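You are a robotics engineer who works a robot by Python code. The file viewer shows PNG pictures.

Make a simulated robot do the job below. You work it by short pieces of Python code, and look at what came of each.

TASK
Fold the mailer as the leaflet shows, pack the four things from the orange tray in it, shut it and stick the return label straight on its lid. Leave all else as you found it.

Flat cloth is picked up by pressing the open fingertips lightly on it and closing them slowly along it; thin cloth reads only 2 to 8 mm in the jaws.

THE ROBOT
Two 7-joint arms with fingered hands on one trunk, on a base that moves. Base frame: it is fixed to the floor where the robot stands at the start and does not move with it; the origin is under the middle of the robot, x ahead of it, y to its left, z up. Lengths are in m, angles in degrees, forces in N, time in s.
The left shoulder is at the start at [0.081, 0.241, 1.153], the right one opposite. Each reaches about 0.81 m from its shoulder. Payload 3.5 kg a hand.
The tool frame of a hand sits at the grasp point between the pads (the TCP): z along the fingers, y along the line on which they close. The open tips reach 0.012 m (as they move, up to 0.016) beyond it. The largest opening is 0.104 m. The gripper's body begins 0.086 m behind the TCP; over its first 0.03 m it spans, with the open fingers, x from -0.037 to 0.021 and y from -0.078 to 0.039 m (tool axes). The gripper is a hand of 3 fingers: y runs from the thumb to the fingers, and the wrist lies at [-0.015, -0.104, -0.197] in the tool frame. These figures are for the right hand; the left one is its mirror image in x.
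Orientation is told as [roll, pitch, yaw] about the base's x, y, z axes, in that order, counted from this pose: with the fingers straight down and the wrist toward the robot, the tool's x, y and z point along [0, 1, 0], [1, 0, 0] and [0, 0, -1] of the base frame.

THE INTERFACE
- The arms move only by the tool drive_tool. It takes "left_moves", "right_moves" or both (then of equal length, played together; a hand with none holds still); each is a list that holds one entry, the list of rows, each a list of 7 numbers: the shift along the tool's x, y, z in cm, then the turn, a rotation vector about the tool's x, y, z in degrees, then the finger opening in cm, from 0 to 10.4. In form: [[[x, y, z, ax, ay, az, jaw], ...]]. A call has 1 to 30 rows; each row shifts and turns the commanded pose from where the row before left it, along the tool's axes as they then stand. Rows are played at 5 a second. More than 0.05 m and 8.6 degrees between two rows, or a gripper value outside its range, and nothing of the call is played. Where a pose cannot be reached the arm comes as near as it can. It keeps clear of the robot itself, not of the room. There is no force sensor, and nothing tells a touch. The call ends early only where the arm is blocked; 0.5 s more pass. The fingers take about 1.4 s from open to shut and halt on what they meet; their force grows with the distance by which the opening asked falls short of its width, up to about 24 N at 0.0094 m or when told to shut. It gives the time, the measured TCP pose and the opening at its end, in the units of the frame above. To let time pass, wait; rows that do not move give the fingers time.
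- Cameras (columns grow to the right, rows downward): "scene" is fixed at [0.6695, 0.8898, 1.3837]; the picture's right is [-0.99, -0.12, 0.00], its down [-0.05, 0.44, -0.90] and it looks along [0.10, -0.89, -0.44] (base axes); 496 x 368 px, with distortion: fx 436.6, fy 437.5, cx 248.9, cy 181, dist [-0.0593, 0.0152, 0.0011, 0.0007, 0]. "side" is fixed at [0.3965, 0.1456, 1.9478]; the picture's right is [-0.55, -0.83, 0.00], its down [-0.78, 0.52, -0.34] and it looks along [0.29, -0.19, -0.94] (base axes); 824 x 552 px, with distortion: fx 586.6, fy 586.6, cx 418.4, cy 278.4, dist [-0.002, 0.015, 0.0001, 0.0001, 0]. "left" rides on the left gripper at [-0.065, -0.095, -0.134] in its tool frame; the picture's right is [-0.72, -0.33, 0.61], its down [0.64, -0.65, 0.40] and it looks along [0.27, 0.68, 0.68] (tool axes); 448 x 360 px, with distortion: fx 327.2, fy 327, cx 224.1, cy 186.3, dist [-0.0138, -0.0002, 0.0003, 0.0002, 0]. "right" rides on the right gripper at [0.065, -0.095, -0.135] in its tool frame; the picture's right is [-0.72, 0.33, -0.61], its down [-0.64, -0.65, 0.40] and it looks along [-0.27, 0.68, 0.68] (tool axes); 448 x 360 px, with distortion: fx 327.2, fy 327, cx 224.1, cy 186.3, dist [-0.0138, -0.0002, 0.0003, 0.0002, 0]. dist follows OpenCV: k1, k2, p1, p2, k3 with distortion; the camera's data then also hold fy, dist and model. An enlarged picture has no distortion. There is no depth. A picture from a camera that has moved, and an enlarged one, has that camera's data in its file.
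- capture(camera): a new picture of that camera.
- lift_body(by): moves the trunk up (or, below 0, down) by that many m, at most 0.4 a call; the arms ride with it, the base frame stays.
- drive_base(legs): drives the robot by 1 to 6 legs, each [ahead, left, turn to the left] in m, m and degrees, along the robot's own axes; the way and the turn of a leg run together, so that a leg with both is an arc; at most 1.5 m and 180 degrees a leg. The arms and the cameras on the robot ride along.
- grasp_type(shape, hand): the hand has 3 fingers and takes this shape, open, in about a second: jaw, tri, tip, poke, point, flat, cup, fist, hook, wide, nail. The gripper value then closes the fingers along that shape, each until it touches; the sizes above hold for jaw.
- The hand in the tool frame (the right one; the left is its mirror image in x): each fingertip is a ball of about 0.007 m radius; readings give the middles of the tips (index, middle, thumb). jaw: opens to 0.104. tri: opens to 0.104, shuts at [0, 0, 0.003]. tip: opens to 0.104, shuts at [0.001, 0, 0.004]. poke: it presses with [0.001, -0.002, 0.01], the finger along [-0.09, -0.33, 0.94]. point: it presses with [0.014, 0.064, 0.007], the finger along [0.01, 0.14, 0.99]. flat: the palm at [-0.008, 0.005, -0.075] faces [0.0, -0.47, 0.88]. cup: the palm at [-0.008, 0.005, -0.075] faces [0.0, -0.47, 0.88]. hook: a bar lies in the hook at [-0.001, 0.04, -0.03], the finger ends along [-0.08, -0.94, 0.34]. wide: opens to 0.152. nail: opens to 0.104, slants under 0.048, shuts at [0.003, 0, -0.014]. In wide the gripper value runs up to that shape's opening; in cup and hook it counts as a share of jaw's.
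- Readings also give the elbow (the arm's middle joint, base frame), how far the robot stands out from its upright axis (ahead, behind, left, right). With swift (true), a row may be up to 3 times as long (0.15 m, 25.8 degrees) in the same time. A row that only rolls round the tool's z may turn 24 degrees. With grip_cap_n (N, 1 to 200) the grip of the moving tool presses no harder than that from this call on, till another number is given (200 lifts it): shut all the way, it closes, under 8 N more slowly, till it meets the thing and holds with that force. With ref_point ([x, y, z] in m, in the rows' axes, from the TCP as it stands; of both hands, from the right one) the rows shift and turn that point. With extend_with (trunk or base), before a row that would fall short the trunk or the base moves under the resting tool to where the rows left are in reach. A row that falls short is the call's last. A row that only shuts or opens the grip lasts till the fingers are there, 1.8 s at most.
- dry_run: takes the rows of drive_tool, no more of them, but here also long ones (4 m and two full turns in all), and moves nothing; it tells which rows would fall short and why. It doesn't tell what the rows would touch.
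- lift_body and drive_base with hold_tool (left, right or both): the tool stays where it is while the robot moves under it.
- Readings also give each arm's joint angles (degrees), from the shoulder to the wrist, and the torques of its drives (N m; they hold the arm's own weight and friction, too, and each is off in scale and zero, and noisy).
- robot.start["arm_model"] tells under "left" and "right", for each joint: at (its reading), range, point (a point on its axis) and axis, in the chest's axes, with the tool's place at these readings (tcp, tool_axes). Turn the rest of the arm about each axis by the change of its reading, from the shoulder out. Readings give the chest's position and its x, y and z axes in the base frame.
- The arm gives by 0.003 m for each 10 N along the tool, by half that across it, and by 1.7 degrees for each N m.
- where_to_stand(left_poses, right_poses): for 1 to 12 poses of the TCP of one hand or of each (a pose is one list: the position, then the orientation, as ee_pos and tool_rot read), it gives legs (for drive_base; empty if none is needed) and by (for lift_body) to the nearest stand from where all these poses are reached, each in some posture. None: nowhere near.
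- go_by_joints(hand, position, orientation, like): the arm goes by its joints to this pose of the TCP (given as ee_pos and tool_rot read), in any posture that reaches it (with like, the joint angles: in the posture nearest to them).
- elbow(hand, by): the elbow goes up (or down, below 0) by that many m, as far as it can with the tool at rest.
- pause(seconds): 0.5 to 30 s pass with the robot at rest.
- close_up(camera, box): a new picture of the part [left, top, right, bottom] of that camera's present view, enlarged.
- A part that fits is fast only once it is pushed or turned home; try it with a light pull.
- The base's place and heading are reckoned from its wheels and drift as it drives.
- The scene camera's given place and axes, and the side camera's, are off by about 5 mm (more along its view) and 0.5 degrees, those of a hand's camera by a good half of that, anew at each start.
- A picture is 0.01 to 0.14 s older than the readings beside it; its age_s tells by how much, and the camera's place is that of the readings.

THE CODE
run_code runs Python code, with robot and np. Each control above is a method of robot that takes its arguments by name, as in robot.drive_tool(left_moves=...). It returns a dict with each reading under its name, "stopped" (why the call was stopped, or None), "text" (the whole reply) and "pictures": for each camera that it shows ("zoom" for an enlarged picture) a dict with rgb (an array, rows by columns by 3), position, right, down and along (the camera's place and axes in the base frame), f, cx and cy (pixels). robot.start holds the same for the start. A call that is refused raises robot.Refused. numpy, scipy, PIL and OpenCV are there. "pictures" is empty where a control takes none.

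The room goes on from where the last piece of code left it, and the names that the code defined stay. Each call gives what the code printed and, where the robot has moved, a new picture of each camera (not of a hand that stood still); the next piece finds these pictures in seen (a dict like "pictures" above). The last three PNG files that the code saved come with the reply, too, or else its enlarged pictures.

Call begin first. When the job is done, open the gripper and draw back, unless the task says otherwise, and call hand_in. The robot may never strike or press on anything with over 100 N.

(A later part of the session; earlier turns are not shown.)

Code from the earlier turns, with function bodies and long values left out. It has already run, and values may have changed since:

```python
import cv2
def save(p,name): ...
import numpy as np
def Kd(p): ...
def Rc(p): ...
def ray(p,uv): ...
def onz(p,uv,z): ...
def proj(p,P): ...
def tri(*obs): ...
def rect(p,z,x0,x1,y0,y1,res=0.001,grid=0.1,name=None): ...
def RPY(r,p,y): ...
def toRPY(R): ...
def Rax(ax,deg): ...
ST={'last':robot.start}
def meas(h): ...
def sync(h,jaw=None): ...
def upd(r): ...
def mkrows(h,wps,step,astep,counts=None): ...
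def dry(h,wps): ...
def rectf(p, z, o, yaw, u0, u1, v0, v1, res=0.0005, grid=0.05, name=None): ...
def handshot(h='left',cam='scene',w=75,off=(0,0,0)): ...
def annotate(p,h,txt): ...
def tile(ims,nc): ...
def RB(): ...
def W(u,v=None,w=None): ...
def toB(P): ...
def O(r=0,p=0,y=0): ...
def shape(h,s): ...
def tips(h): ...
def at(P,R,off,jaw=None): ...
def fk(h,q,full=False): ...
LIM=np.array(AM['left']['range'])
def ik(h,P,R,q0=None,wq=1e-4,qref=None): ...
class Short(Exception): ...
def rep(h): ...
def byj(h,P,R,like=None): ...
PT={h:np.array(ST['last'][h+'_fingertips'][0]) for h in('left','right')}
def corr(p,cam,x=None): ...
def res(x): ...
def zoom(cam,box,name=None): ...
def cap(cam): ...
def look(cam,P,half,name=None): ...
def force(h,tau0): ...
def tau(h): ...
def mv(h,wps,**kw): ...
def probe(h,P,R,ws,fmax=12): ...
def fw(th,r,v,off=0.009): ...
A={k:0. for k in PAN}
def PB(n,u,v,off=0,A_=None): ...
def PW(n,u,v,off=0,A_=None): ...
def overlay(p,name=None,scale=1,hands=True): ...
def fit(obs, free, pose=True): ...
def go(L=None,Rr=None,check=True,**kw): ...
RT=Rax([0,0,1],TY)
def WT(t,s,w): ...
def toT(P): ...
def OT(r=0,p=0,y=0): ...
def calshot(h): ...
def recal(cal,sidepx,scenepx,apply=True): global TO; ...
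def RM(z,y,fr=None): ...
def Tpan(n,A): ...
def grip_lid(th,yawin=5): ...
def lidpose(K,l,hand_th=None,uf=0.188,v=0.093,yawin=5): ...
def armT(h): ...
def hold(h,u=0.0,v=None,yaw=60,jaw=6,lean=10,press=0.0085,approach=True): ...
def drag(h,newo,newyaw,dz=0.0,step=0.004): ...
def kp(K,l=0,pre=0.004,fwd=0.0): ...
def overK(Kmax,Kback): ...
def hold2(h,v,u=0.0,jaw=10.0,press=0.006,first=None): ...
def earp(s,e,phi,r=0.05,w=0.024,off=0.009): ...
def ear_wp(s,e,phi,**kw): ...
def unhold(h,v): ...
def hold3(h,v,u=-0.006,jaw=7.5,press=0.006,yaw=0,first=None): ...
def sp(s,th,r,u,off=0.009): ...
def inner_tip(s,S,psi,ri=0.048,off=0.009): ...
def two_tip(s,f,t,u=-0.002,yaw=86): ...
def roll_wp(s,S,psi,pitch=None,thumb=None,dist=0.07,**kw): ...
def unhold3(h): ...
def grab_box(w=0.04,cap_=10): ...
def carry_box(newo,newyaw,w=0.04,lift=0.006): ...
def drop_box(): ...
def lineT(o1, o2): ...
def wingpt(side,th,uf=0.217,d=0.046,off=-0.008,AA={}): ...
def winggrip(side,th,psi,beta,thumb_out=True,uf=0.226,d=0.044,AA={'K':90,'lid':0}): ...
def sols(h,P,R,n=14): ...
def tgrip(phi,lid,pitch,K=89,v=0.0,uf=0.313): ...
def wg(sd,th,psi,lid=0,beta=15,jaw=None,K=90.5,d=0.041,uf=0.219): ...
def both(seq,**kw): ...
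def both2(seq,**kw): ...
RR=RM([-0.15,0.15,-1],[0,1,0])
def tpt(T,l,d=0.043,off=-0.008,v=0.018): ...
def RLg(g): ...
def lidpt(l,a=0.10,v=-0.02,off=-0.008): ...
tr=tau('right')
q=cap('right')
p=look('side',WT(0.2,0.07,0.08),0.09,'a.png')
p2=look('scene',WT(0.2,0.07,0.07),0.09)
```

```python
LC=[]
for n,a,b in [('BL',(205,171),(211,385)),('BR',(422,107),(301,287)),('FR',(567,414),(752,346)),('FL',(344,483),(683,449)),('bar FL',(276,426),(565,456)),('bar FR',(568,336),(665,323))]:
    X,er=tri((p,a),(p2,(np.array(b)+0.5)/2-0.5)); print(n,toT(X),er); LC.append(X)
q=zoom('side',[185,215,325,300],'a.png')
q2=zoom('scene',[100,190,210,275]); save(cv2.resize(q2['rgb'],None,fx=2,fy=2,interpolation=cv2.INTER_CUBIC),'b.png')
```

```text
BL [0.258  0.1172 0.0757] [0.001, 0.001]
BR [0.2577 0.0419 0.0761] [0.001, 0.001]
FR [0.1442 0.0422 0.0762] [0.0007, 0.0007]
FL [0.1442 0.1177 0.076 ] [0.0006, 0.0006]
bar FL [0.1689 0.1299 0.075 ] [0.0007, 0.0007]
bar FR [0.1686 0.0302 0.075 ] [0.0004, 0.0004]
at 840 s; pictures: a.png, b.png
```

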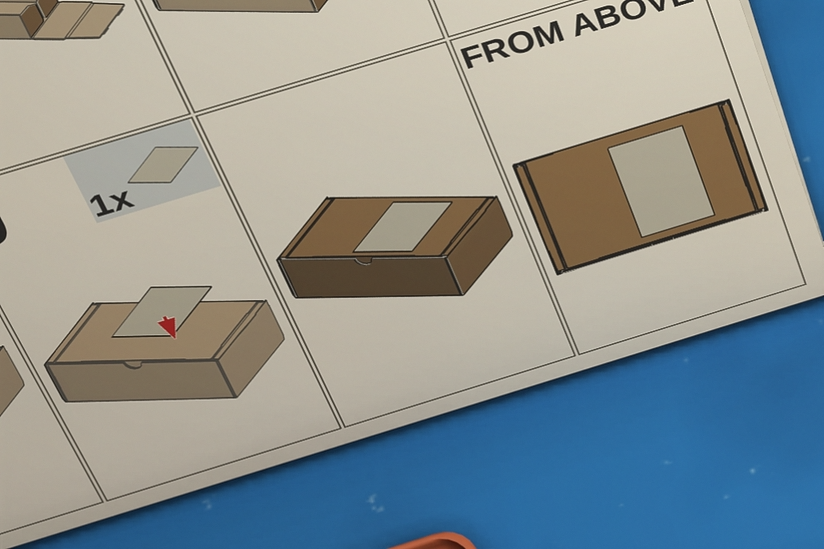

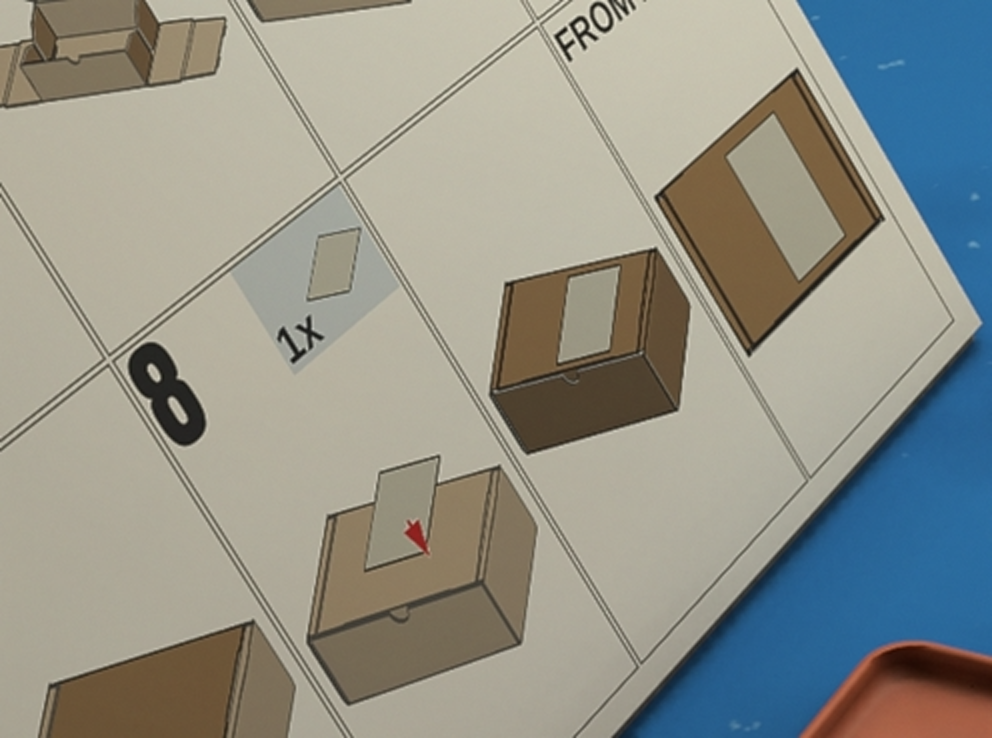

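```python
H=cv2.getPerspectiveTransform(np.float32([(513,165),(729,99),(768,209),(558,274)]),np.float32([(0.07,0.1085),(0.07,-0.1085),(-0.07,-0.1085),(-0.07,0.1085)]))
print(cv2.perspectiveTransform(np.float32([[(609,149),(682,126),(714,215),(642,237)]]),H).round(4))
H=cv2.getPerspectiveTransform(np.float32([(655,196),(797,69),(885,218),(749,355)]),np.float32([(0.07,0.1085),(0.07,-0.1085),(-0.07,-0.1085),(-0.07,0.1085)]))
print(cv2.perspectiveTransform(np.float32([[(726,154),(773,112),(846,236),(800,282)]]),H).round(4))
Rg=OT(0,-68,0); Pg=at(WT(0.155,0.0797,0.078),Rg,[-0.002,0,0.004])[0]
Rp=O(0,-66,0); Pp=at(W(-0.046,-0.018,0.085),Rp,[-0.002,0,0.004])[0]
print(sols('right',Pg,Rg,8)); print(sols('right',Pp,Rp,8))
print(dry('right',[(Pg+RT@np.array([-0.05,0,0.03]),OT(0,-55,0),3),(Pg+RT@np.array([-0.04,0,0.005]),Rg,3),(Pg,Rg,3),(Pg+RT@np.array([-0.05,0,0.04]),Rg,3),(WT(0.08,0.3,0.14),Rg,3),(Pp+[0,0,0.05],Rp,3),(Pp,Rp,3),(Pp+RB()@np.array([-0.04,0,0]),Rp,3)]))
```

```text
[[[ 0.0551  0.0171]
  [ 0.0559 -0.0568]
  [-0.0574 -0.0561]
  [-0.0571  0.0181]]]
[[[ 0.0573  0.0162]
  [ 0.057  -0.0566]
  [-0.0576 -0.0563]
  [-0.0577  0.0178]]]
[[24, 6, 60, 74, 96, -61, -101], [0, 43, 4, 74, 19, 33, 26]]
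[[-24, -20, -18, 111, 0, 19, -27]]
right hand would fall short: row 1, 2, 3, 4, 5, 6, 7, 8 (row 1: joint 1, 2, 3 at its end (1 is at the shoulder); short by 0.012 m and 3.0 degrees; another posture of the arm reaches the last pose; with extend_with the robot looks for a place from which the rows are in reach)
right fingertips at the last pose, as now bent (base frame): [[0.573, 0.122, 0.962], [0.568, 0.105, 0.962], [0.549, 0.122, 0.913]]
at 840 s; pictures: scene, side
```

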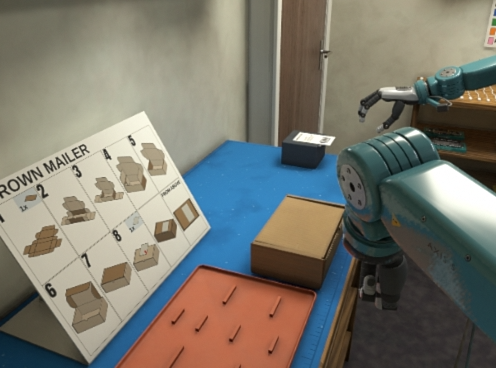

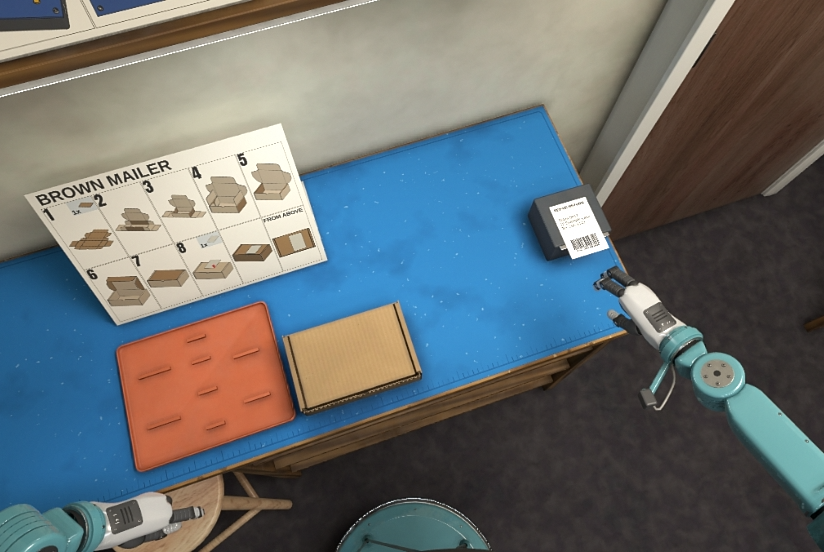

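```python
def best(h,P,R,q0s):
    out=[]
    for q0 in q0s:
        q,e=ik(h,P,R,q0,qref=q0)
        if e<0.002: out.append((int(min((q-LIM[:,0]).min(),(LIM[:,1]-q).min())),np.round(q).astype(int).tolist()))
    return out
q0s=[[30,30,-40,100,0,-30,0],[10,30,-20,90,10,30,0],[70,20,-100,110,-40,-90,100]]
for dt,ds,dz in [(0,0,0),(-0.1,0,0),(-0.1,0,-0.1),(-0.15,0,-0.1),(-0.12,0,-0.2),(-0.1,-0.1,-0.1),(0,0,-0.15)]:
    d=RT@np.array([dt,ds,dz]); print((dt,ds,dz)); print('  label',best('right',Pg-d,Rg,q0s)); print('  lid  ',best('right',Pp-d,Rp,q0s))
print(ST['last']['text'][-900:])
```

```text
(0, 0, 0)
  label [(65, [0, 44, 3, 74, 22, 34, 24]), (65, [0, 46, 1, 74, 27, 35, 21])]
  lid   [(32, [13, 22, -67, 111, -88, -68, 92]), (2, [-24, -20, -18, 111, 1, 19, -28]), (7, [55, 22, -114, 111, -62, -108, 103])]
(-0.1, 0, 0)
  label [(44, [30, 41, -17, 46, 19, 39, 28]), (44, [30, 41, -17, 46, 19, 39, 28])]
  lid   [(40, [24, 17, -60, 97, -81, -60, 97]), (2, [-3, -21, -12, 97, 14, 14, -37]), (20, [61, 21, -108, 97, -52, -94, 112])]
(-0.1, 0, -0.1)
  label [(68, [23, 50, -8, 71, 23, 20, 28]), (68, [23, 50, -10, 71, 27, 20, 25])]
  lid   [(28, [14, 5, -39, 114, -71, -42, 65]), (29, [18, 10, -44, 114, 111, 48, -112]), (19, [69, 26, -102, 114, -45, -96, 99])]
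(-0.15, 0, -0.1)
  label [(52, [39, 46, -21, 54, 20, 24, 32]), (52, [39, 46, -22, 54, 20, 25, 31])]
  lid   [(25, [21, 3, -36, 105, -69, -39, 68]), (2, [9, -21, -15, 105, -66, -12, 42]), (26, [71, 25, -100, 105, -42, -88, 103])]
(-0.12, 0, -0.2)
  label [(66, [32, 57, -12, 78, 27, 7, 31]), (66, [32, 58, -13, 78, 32, 8, 27]), (2, [59, 73, -63, 78, -88, -26, 170])]
  lid   [(7, [16, -16, -25, 121, -44, -36, 21]), (2, [14, -21, -22, 121, -41, -32, 13]), (20, [79, 27, -93, 121, -32, -94, 90])]
(-0.1, -0.1, -0.1)
  label [(55, [17, 34, 1, 88, 18, 5, 16]), (55, [17, 34, 0, 88, 23, 5, 12]), (18, [78, 67, -107, 88, -67, -55, 154])]
  lid   [(21, [27, -2, -57, 99, -75, -60, 73]), (2, [7, -21, -35, 99, 83, 30, -110]), (16, [68, 7, -100, 99, -43, -98, 96])]
(0, 0, -0.15)
  label [(44, [-9, 52, 21, 99, 23, 10, 32]), (44, [-10, 53, 20, 99, 31, 11, 25]), (2, [71, 91, -97, 99, -83, -48, 169])]
  lid   [(8, [-1, 2, -45, 136, -71, -45, 47]), (8, [10, 12, -53, 136, 110, 60, -127]), (2, [68, 24, -103, 136, -51, -113, 82])]
, -0.0268]]
left_joint angles: [47.6, 84.1, -37.4, 134.0, 101.8, -77.1, -33.3]
left_joint torques: [5.61, 5.93, 5.04, -1.22, 0.14, 0.36, 0.09]
left_elbow: [0.4435, 0.7785, 1.1996]
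right_ee_pos: [0.4664, -0.2922, 1.0114]
right_tool_rot: [-0.1, -30.0, -6.2]
right_finger_gap: 0.0386
right_shape: jaw
right_fingertips: [[0.0052, 0.0273, 0.0049], [-0.0108, 0.0276, 0.0047], [-0.0003, -0.0277, 0.0026]]
right_joint angles: [82.0, 110.2, -99.1, 116.8, 156.1, -2.3, -73.1]
right_joint torques: [2.93, 5.07, 4.04, 0.59, -0.04, 0.35, 0.03]
right_elbow: [0.0269, -0.2213, 1.2388]
right joints allow a turn about the tool's z of: [30.0, -180.0]
trunk travel left (down, up): [-0.319, 0.435]
robot x, y, heading: [0.1901, 0.2888, -15.8]
stands out: [0.469, 0.24, 0.607, 0.599]
chest position: [0.2294, 0.2755, 1.2269]
chest axes: [[0.9557, -0.2721, -0.1119], [0.2738, 0.9618, -0.0001], [0.1077, -0.0306, 0.9937]]
at 840 s; pictures: none, as the robot has not moved
```

```python
mv('right',[(WT(0.04,0.12,0.28),OT(0,-30,10),3)],quiet=True)
Ps=WT(0.06,0.08,0.27); Rs=OT(0,-60,0)
qs,e=ik('right',Ps,Rs,[0,44,3,74,22,34,24]); print(qs,e)
byj('right',Ps,Rs,like=qs)
print(ST['last']['right_elbow'],toT(np.array(ST['last']['right_elbow'])))
path=[(Pg+RT@np.array([-0.05,0,0.03]),OT(0,-62,0),3),(Pg+RT@np.array([-0.04,0,0.005]),Rg,3),(Pg,Rg,3),(Pg+RT@np.array([-0.05,0,0.04]),Rg,3),(WT(0.1,0.2,0.13),Rg,3),(WT(0.09,0.3,0.13),Rg,3),(WT(0.08,0.4,0.13),Rg,3),(Pp+[0,0,0.05],Rp,3),(Pp,Rp,3),(Pp+RB()@np.array([-0.04,0,0]),Rp,3)]
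print(dry('right',path))
```

```text
[-47.4  54.3  54.1 118.2  32.    2.5  38. ] 0.0
right B [-0.0428 -0.4789  0.2708] rpyB [  0.2 -59.8  -0.3] gap 0.0303 errB mm [ 1.4 -0.6  0.8] deg 0.3 q [-48  55  55 118  39   3  32]
[-0.0021, -0.1791, 1.1191] [-0.4417  0.0983  0.2651]
every row is in reach
right fingertips at the last pose, as now bent (base frame): [[0.572, 0.123, 0.957], [0.567, 0.107, 0.957], [0.552, 0.123, 0.917]]
at 845 s; pictures: scene, right, side
```

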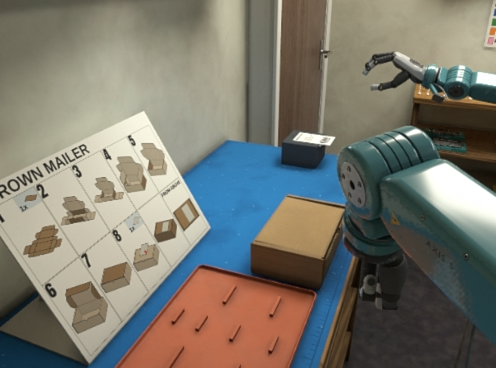

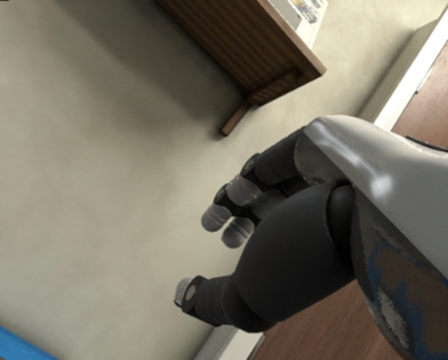

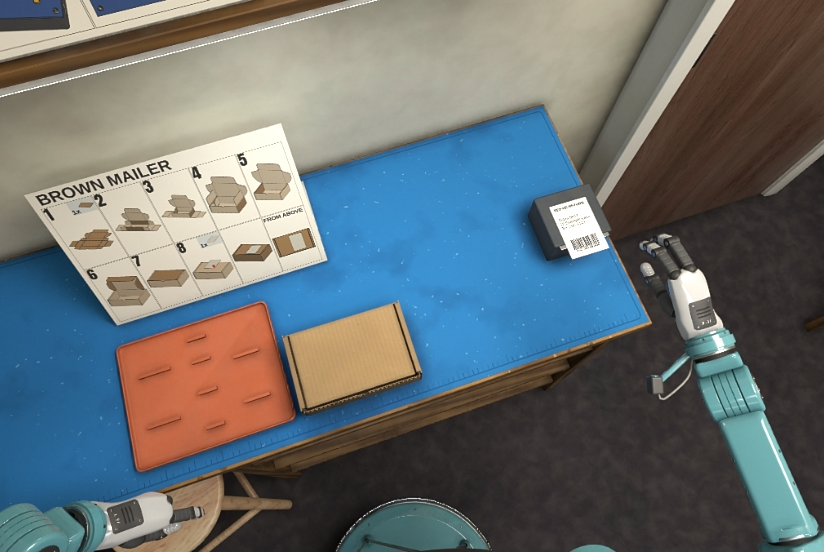

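```python
mv('right',[(Pg+RT@np.array([-0.05,0,0.04]),OT(0,-62,0),2.4),(Pg+RT@np.array([-0.032,0,0.0]),Rg,2.4)],step=0.02)
print(toT(tips('right')).round(4), toT(np.array(ST['last']['right_elbow'])))
p=look('side',WT(0.16,0.08,0.08),0.07); p2=look('scene',WT(0.14,0.08,0.07),0.08)
for pic,nm,sc in ((p,'a.png',1),(p2,'b.png',2)):
    im=cv2.resize(pic['rgb'],None,fx=sc,fy=sc,interpolation=cv2.INTER_CUBIC)
    for uv in proj(pic,tips('right')): cv2.circle(im,(int((uv[0]+.5)*sc),int((uv[1]+.5)*sc)),3,(255,0,0),-1)
    save(im,nm)
```

```text
right B [ 0.0122 -0.4778  0.079 ] rpyB [ -0.2 -68.2  -0.2] gap 0.0234 errB mm [-2.9 -0.9 -0.5] deg 0.3 q [-8 42 10 79 18 34 27]
[[0.1271 0.0865 0.0951]
 [0.1273 0.0693 0.0955]
 [0.1111 0.0799 0.0591]] [-0.3515  0.157   0.1454]
at 848 s; pictures: scene, right, side, a.png, b.png
```

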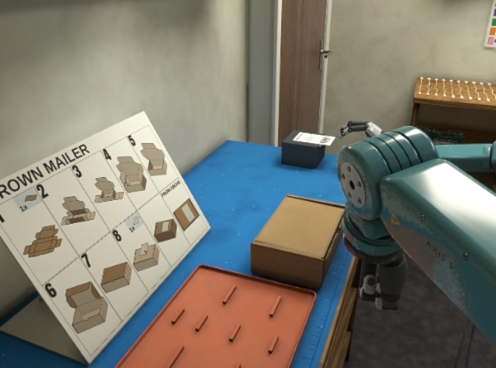

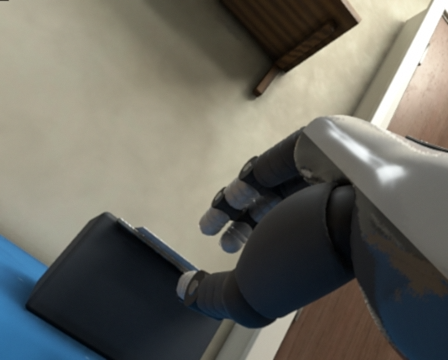

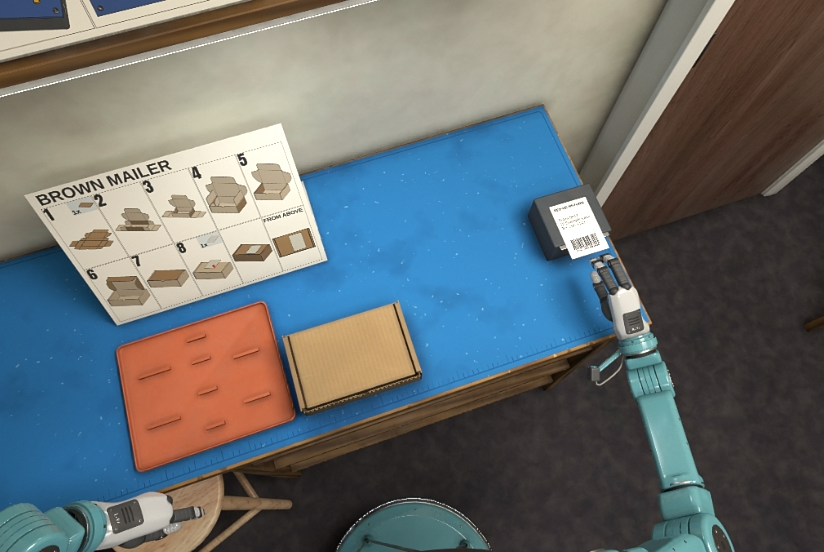

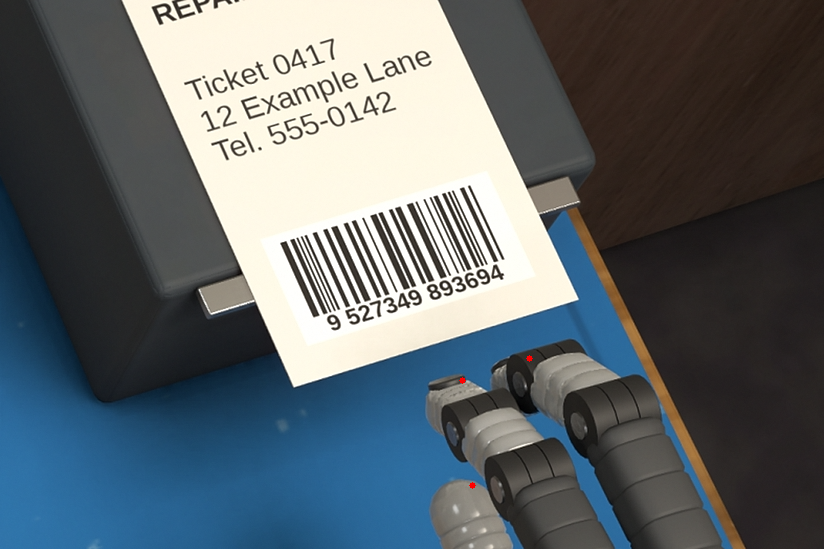

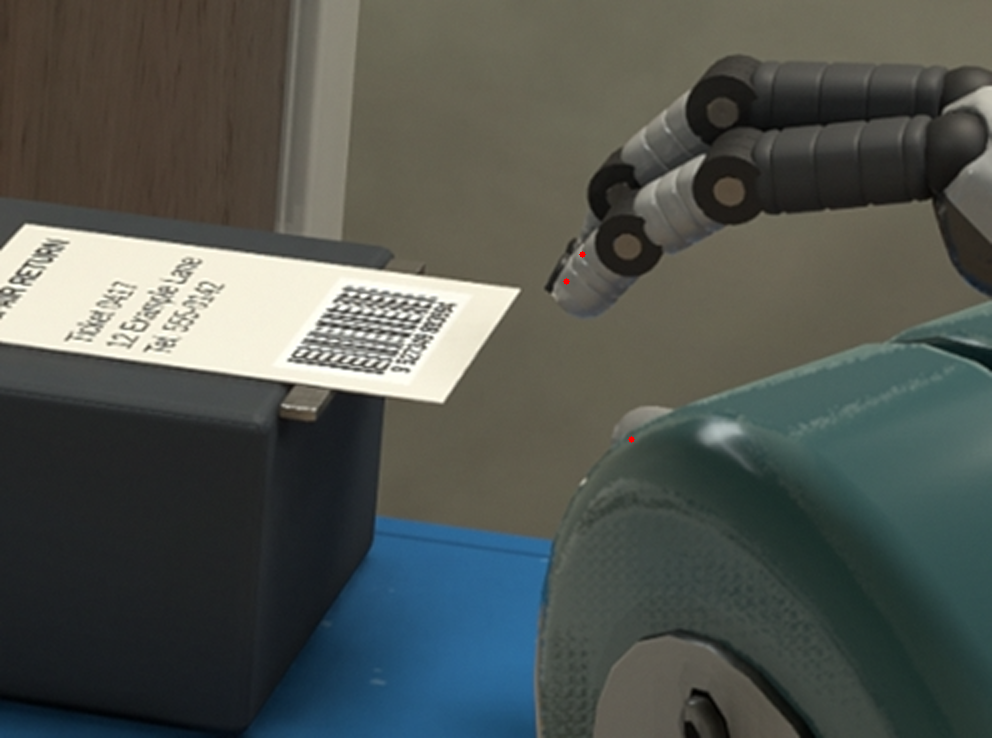

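```python
X,er=tri((p,(455,406)),(p2,(np.array((582,288))+0.5)/2-0.5)); dcam=toT(X)-toT(tips('right')[0]); print(dcam,er)
tgt=np.array([0.1565,0.0799,0.076])-dcam
Pg=at(WT(*tgt),Rg,[-0.002,0,0.004])[0]+RT@np.array([0.002,0.0005,0.0003]); print(toT(Pg))
mv('right',[(Pg,Rg,2.0)],step=0.006)
print(toT(tips('right')).round(4))
p=look('side',WT(0.16,0.08,0.08),0.07,'a.png'); p2=look('scene',WT(0.15,0.08,0.07),0.07); save(cv2.resize(p2['rgb'],None,fx=2,fy=2,interpolation=cv2.INTER_CUBIC),'b.png')
```

```text
[-0.0051  0.0046  0.0005] [0.0007, 0.0007]
[0.1599 0.0778 0.0773]
right B [ 0.0551 -0.4815  0.0765] rpyB [ -0.1 -68.   -0.2] gap 0.02 errB mm [-0.6 -0.5 -0.8] deg 0.1 q [ 3 43  4 70 16 34 28]
[[0.1693 0.0829 0.0909]
 [0.1687 0.0656 0.0911]
 [0.1553 0.0775 0.0592]]
at 849 s; pictures: scene, right, side, a.png, b.png
```

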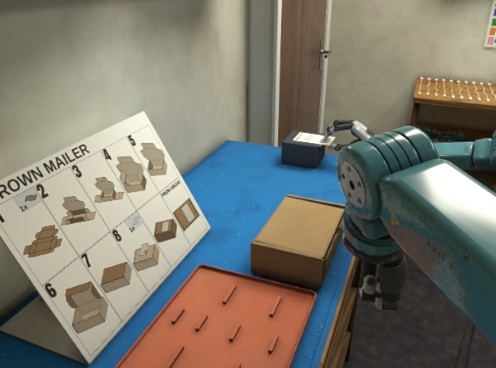

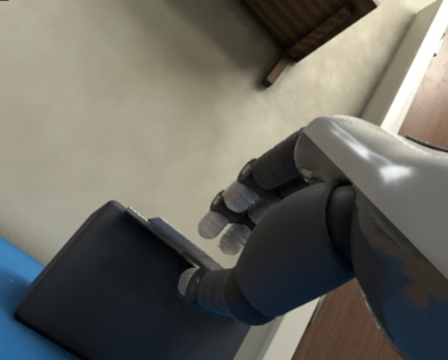

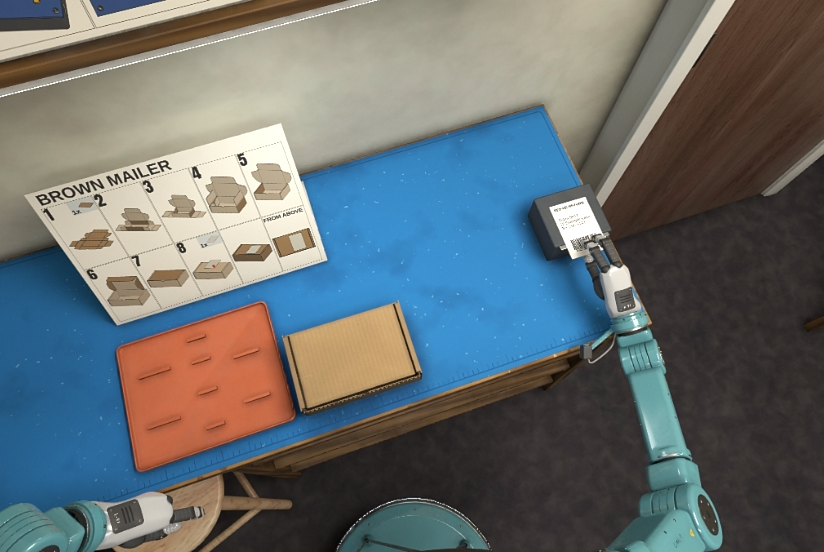

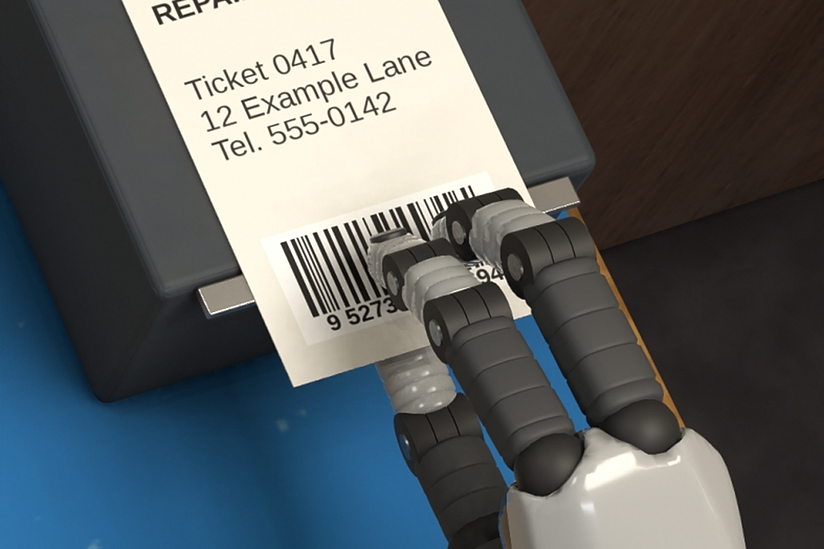

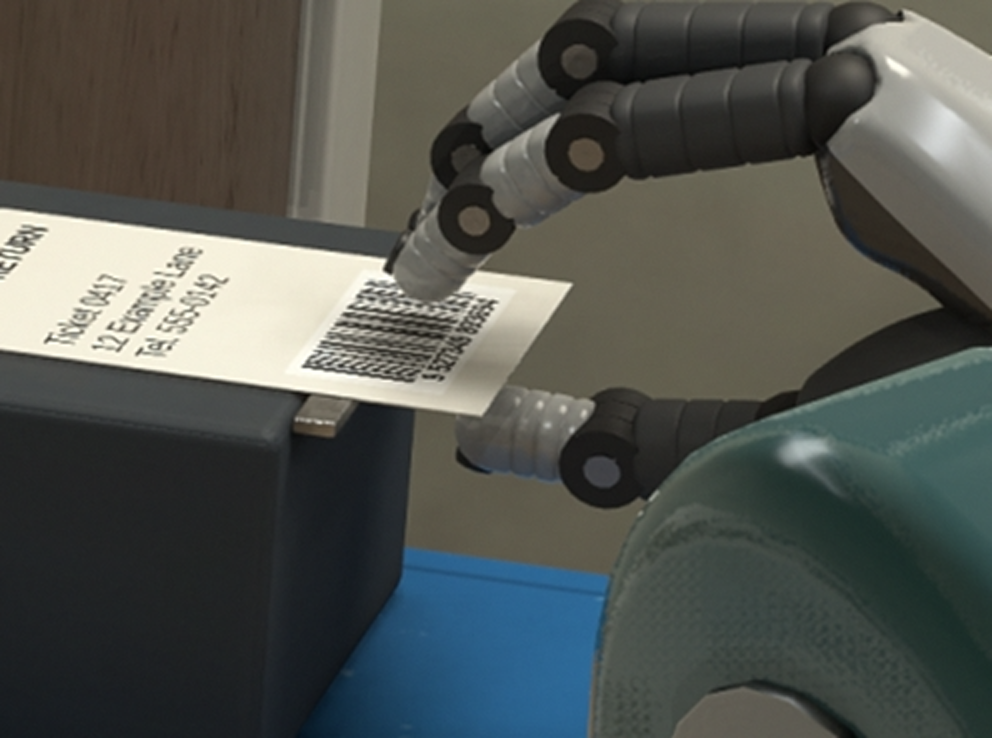

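```python
upd(robot.pause(seconds=0.5)); tr=tau('right')
mv('right',[(Pg+[0,0,0.001],Rg,1.0)],grip_cap_n=10,quiet=True)
mv('right',[(None,None,0)],grip_cap_n=10)
print(toT(tips('right')).round(4),force('right',tr))
p2=look('scene',WT(0.17,0.08,0.07),0.08); save(cv2.resize(p2['rgb'],None,fx=2,fy=2,interpolation=cv2.INTER_CUBIC),'c.png')
mv('right',[(Pg+RT@np.array([-0.012,0,0.008]),Rg,0)],step=0.003)
print(toT(tips('right')).round(4),force('right',tr))
p=look('side',WT(0.19,0.08,0.08),0.09,'a.png'); p2=look('scene',WT(0.17,0.08,0.07),0.08); save(cv2.resize(p2['rgb'],None,fx=2,fy=2,interpolation=cv2.INTER_CUBIC),'b.png')
```

```text
right B [ 0.0548 -0.4822  0.0771] rpyB [  0.  -68.2  -0.3] gap 0.0 errB mm [-0.9 -1.3 -1.2] deg 0.2 q [ 3 43  4 70 17 34 28]
[[0.1649 0.0821 0.0811]
 [0.1647 0.0656 0.081 ]
 [0.1596 0.0773 0.0697]] [ 2.1 -0.1 -0.4]
right B [ 0.0442 -0.4807  0.0847] rpyB [  0.  -68.2  -0.3] gap 0.0 errB mm [ 0.5  0.1 -0.6] deg 0.2 q [-1 43  6 74 18 33 28]
[[0.1531 0.0824 0.0884]
 [0.1541 0.067  0.0886]
 [0.1489 0.0787 0.0773]] [0.8 0.3 0.4]
at 854 s; pictures: scene, right, side, c.png, a.png, b.png
```

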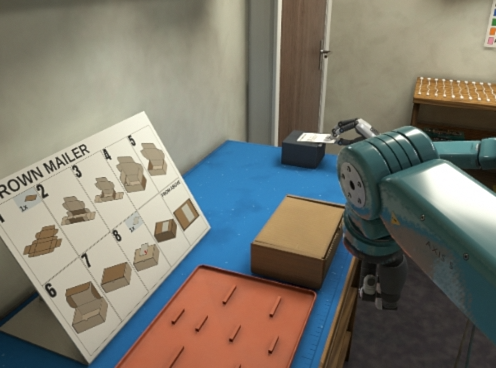

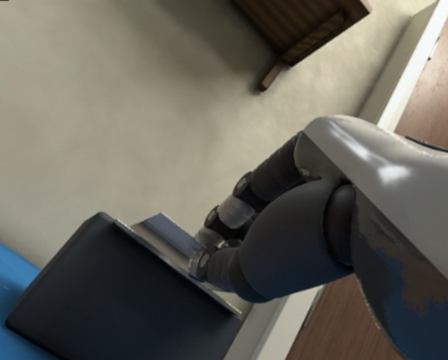

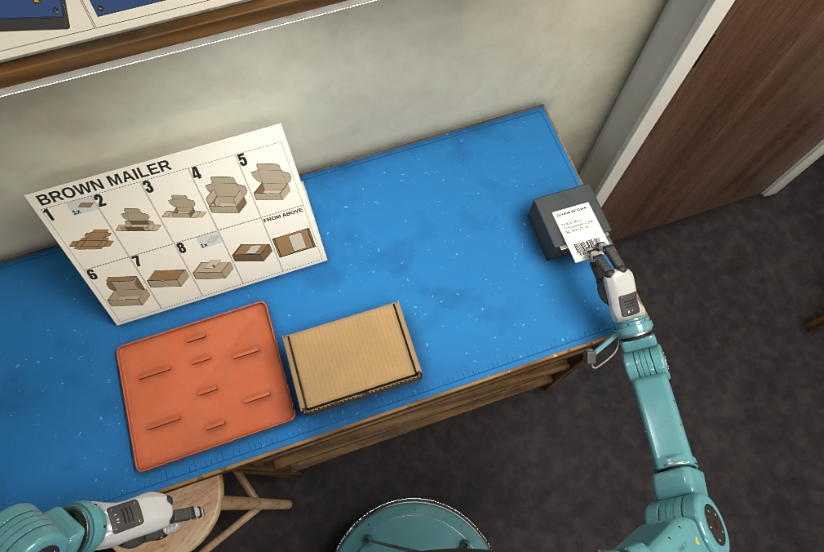

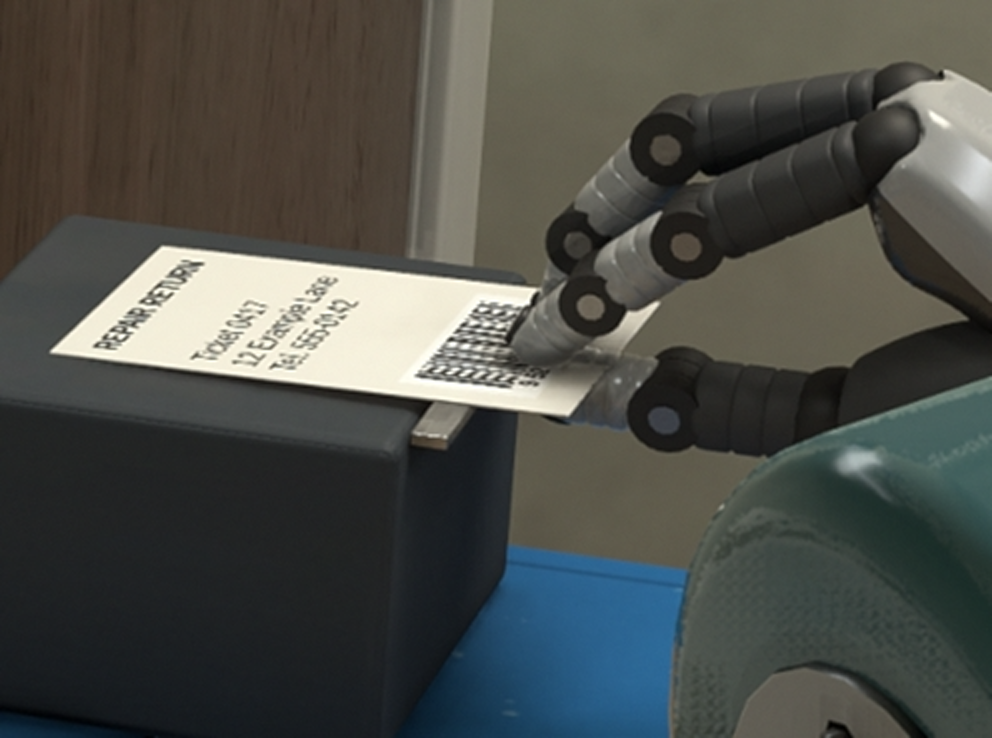

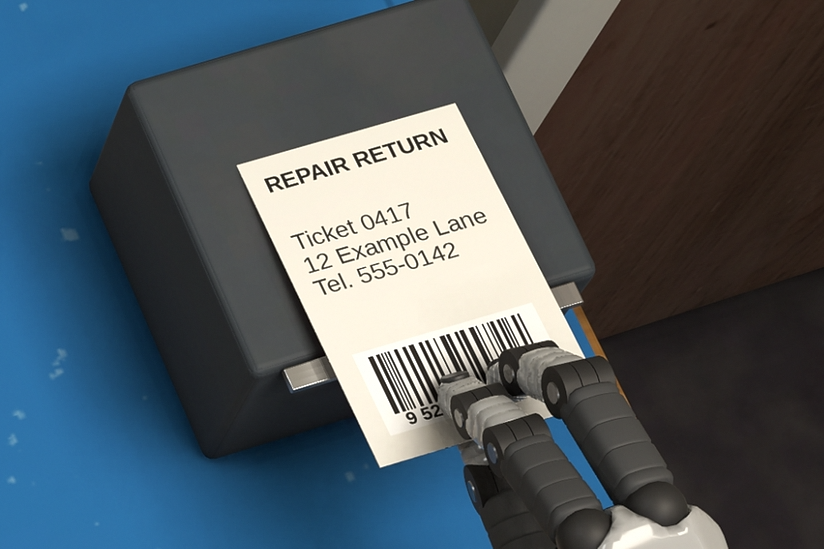

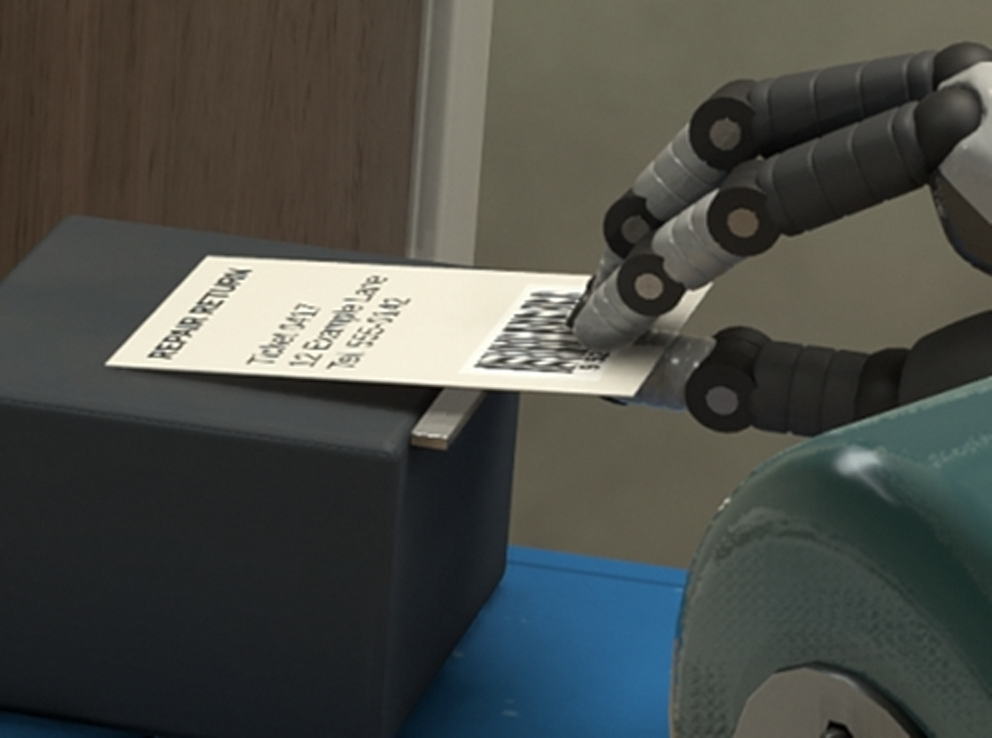

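```python
mv('right',[(Pg+RT@np.array([-0.02,0,0.03]),Rg,0),(Pg+RT@np.array([-0.03,0,0.07]),Rg,0)],step=0.006)
print(toT(tips('right')).round(4))
p=look('side',WT(0.18,0.08,0.13),0.09,'a.png'); p2=look('scene',WT(0.17,0.08,0.12),0.09); save(cv2.resize(p2['rgb'],None,fx=2,fy=2,interpolation=cv2.INTER_CUBIC),'b.png')
```

```text
right B [ 0.0244 -0.4805  0.1469] rpyB [ -0.1 -68.1  -0.3] gap 0.0 errB mm [-1.3  0.3 -0.4] deg 0.2 q [-11  46  16  90  21  23  29]
[[0.1334 0.0825 0.1506]
 [0.1344 0.0671 0.1508]
 [0.1292 0.0788 0.1395]]
at 857 s; pictures: scene, right, side, a.png, b.png
```

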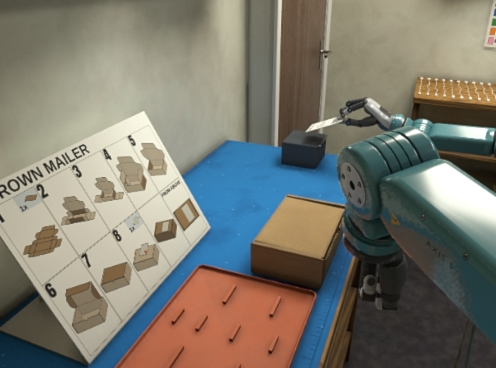

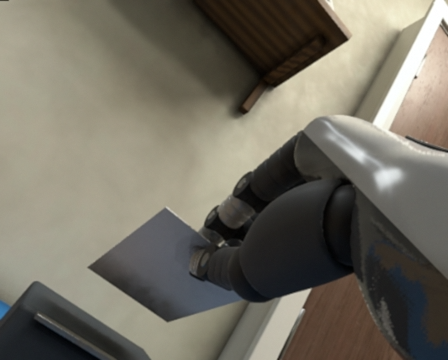

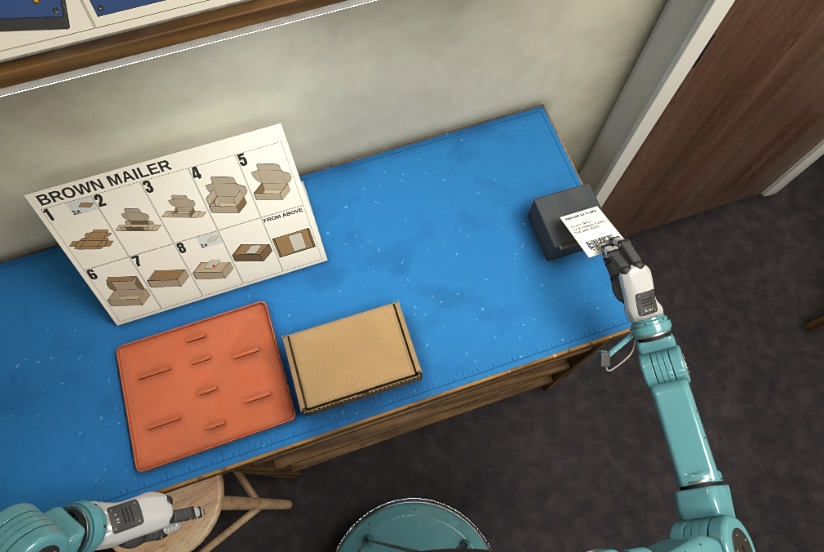

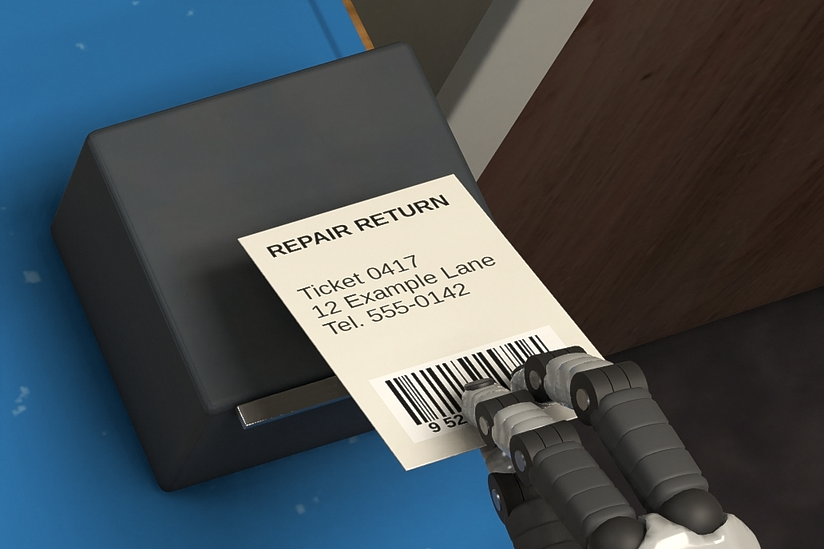

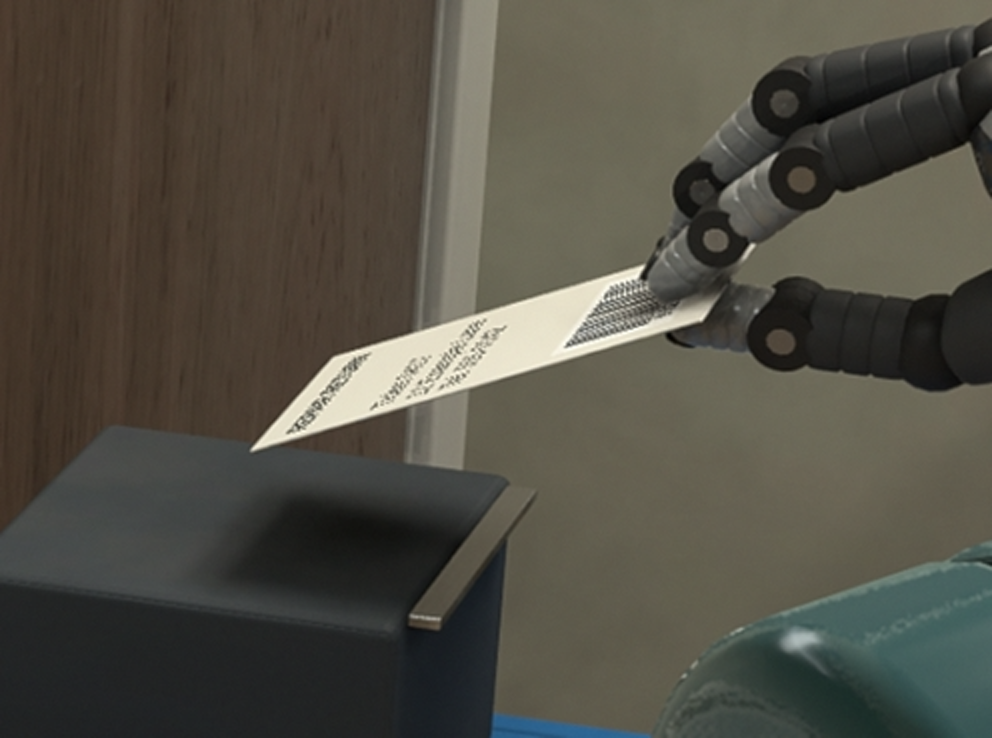

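```python
Rp=O(0,-68,0)
mv('right',[(WT(0.12,0.2,0.15),Rg,0),(WT(0.10,0.3,0.15),Rg,0),(WT(0.08,0.42,0.145),Rg,0),(W(-0.043,-0.018,0.13),Rp,0)],step=0.015)
print(toT(np.array(ST['last']['right_elbow'])))
p=look('side',W(0,0,0.08),0.11,'a.png'); p2=look('scene',W(0,-0.0,0.08),0.11); save(cv2.resize(p2['rgb'],None,fx=2,fy=2,interpolation=cv2.INTER_CUBIC),'b.png')
```

```text
right B [-0.0425 -0.0189  0.1294] rpyB [ -0.2 -68.2  -0.2] gap 0.0 errB mm [ 0.5 -0.9 -0.6] deg 0.4 q [ -1  12 -47 117  84  48 -94]
[-0.3443  0.3162  0.0687]
at 865 s; pictures: scene, right, side, a.png, b.png
```

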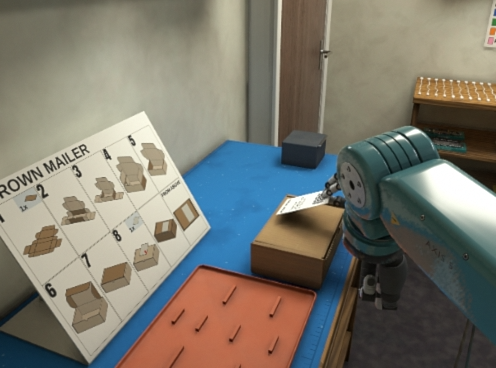

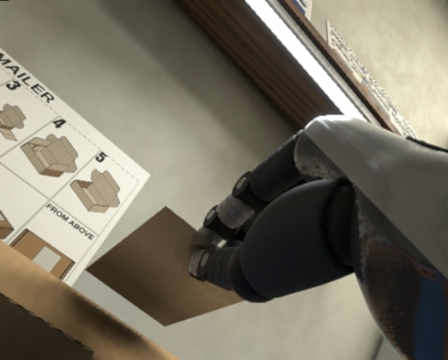

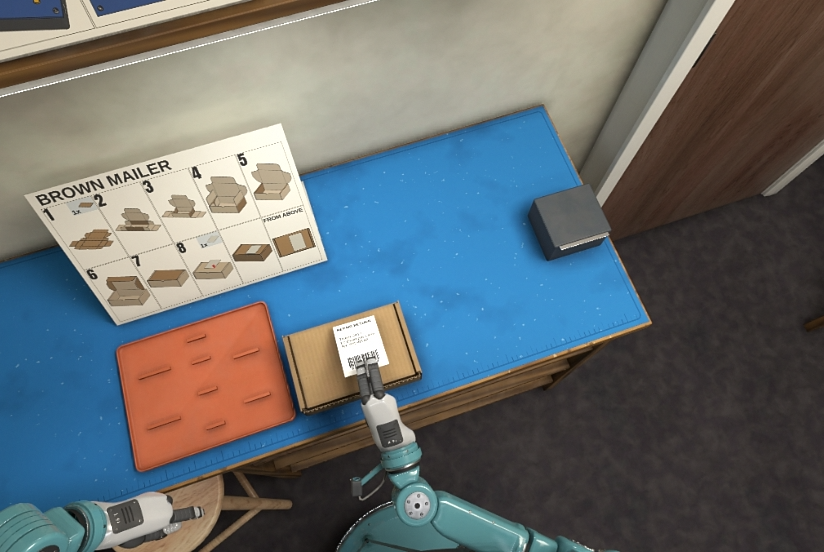

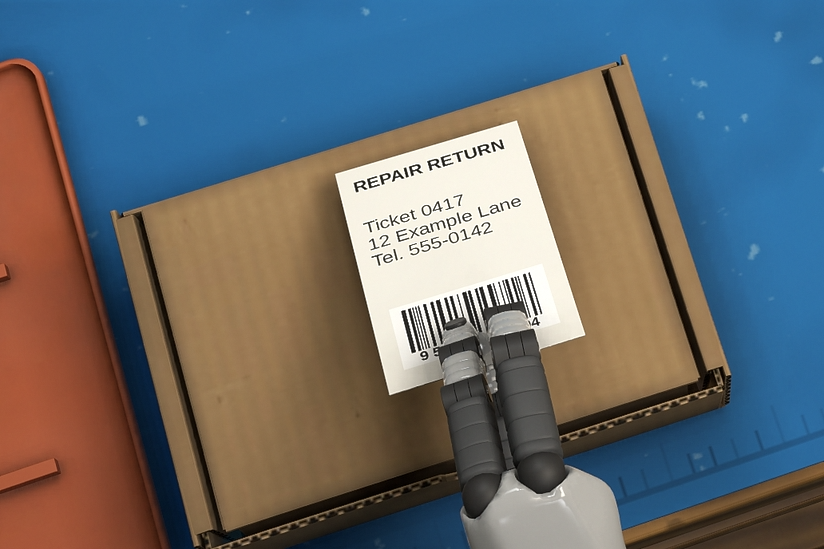

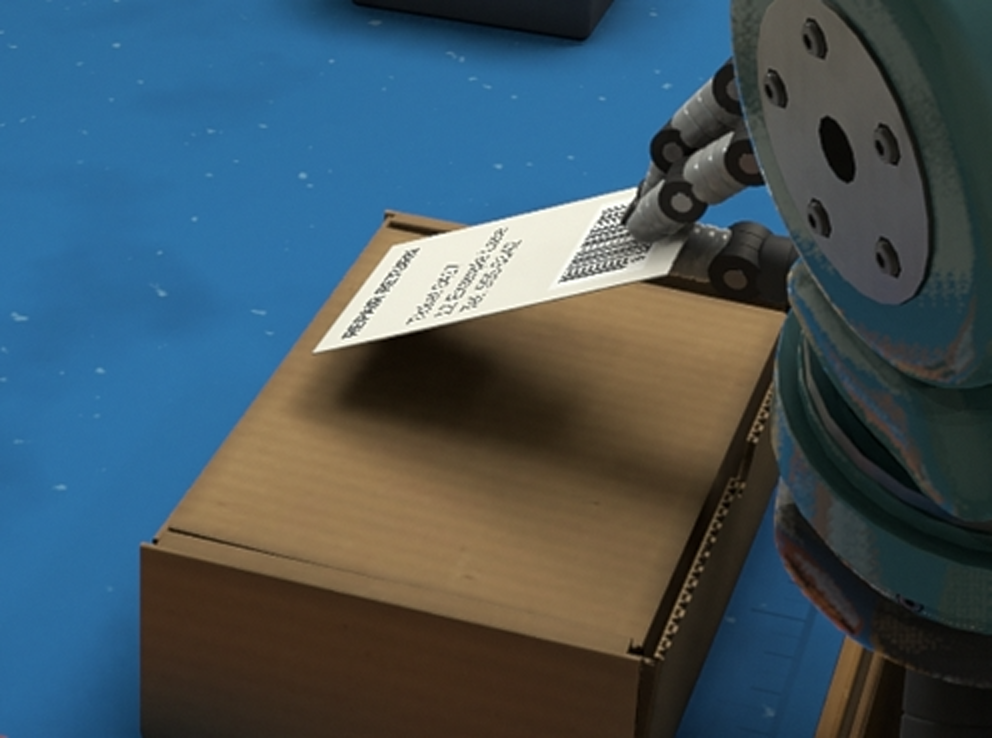

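```python
h2=lambda b:(np.array(b)+0.5)/2-0.5
Q={}
for n,a,b in [('lab BL',(335,174),(313,353)),('lab BR',(516,121),(394,246)),('lab FL',(389,395),(670,275)),('lid BL',(141,212),(170,529)),('lid BR',(601,70),(391,226)),('lid FL',(226,531),(646,650)),('lid FR',(699,381),(787,313))]:
    X,er=tri((p,a),(p2,h2(b))); Q[n]=toB(X); print(n,Q[n],er)
Q['lab FR']=toB(onz(p,(584,335),0.854+Q['lab FL'][2])); print(Q['lab FR'])
ang=lambda a,b:np.degrees(np.arctan2(-(Q[a][0]-Q[b][0]),Q[a][1]-Q[b][1])).round(2)
print('label back',ang('lab BL','lab BR'),'label front',ang('lab FL','lab FR'),'lid back',ang('lid BL','lid BR'),'lid front',ang('lid FL','lid FR'))
print(toB(tips('right')))
```

```text
lab BL [0.0507 0.0189 0.0846] [0.0011, 0.0011]
lab BR [ 0.0492 -0.0563  0.0842] [0.001, 0.001]
lab FL [-0.0529  0.0198  0.1327] [0.0003, 0.0003]
lid BL [0.0652 0.0987 0.0671] [0.0011, 0.0011]
lid BR [ 0.063  -0.0962  0.0697] [0.0003, 0.0003]
lid FL [-0.0694  0.0985  0.0625] [0.0002, 0.0002]
lid FR [-0.0706 -0.0947  0.0649] [0.0009, 0.0009]
[-0.0543 -0.0553  0.1327]
label back -1.13 label front -1.07 lid back -0.67 lid front -0.37
[[-0.0365 -0.0127  0.1322]
 [-0.0372 -0.03    0.1326]
 [-0.0419 -0.0181  0.122 ]]
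at 865 s; pictures: none, as the robot has not moved
```

```python
Rp=O(0,-68,0.6)
mv('right',[(W(-0.0395,-0.0185,0.118),Rp,0)],step=0.004,quiet=True)
mv('right',[(W(-0.039,-0.0185,0.1125),Rp,0),(W(-0.042,-0.0185,0.105),Rp,0),(W(-0.0445,-0.0185,0.0976),Rp,0),(W(-0.0465,-0.0185,0.0895),Rp,0)],step=0.003)
print(toB(tips('right')))
p=look('side',W(0,0,0.08),0.11,'a.png'); p2=look('scene',W(0,-0.0,0.08),0.11); save(cv2.resize(p2['rgb'],None,fx=2,fy=2,interpolation=cv2.INTER_CUBIC),'b.png')
```

```text
right B [-0.0449 -0.0189  0.0883] rpyB [ -0.1 -68.1   0.3] gap 0.0 errB mm [ 1.6 -0.4 -1.2] deg 0.4 q [  0  14 -49 110  78  51 -84]
[[-0.039  -0.0125  0.0911]
 [-0.0403 -0.0302  0.0919]
 [-0.045  -0.0195  0.0821]]
at 869 s; pictures: scene, right, side, a.png, b.png
```

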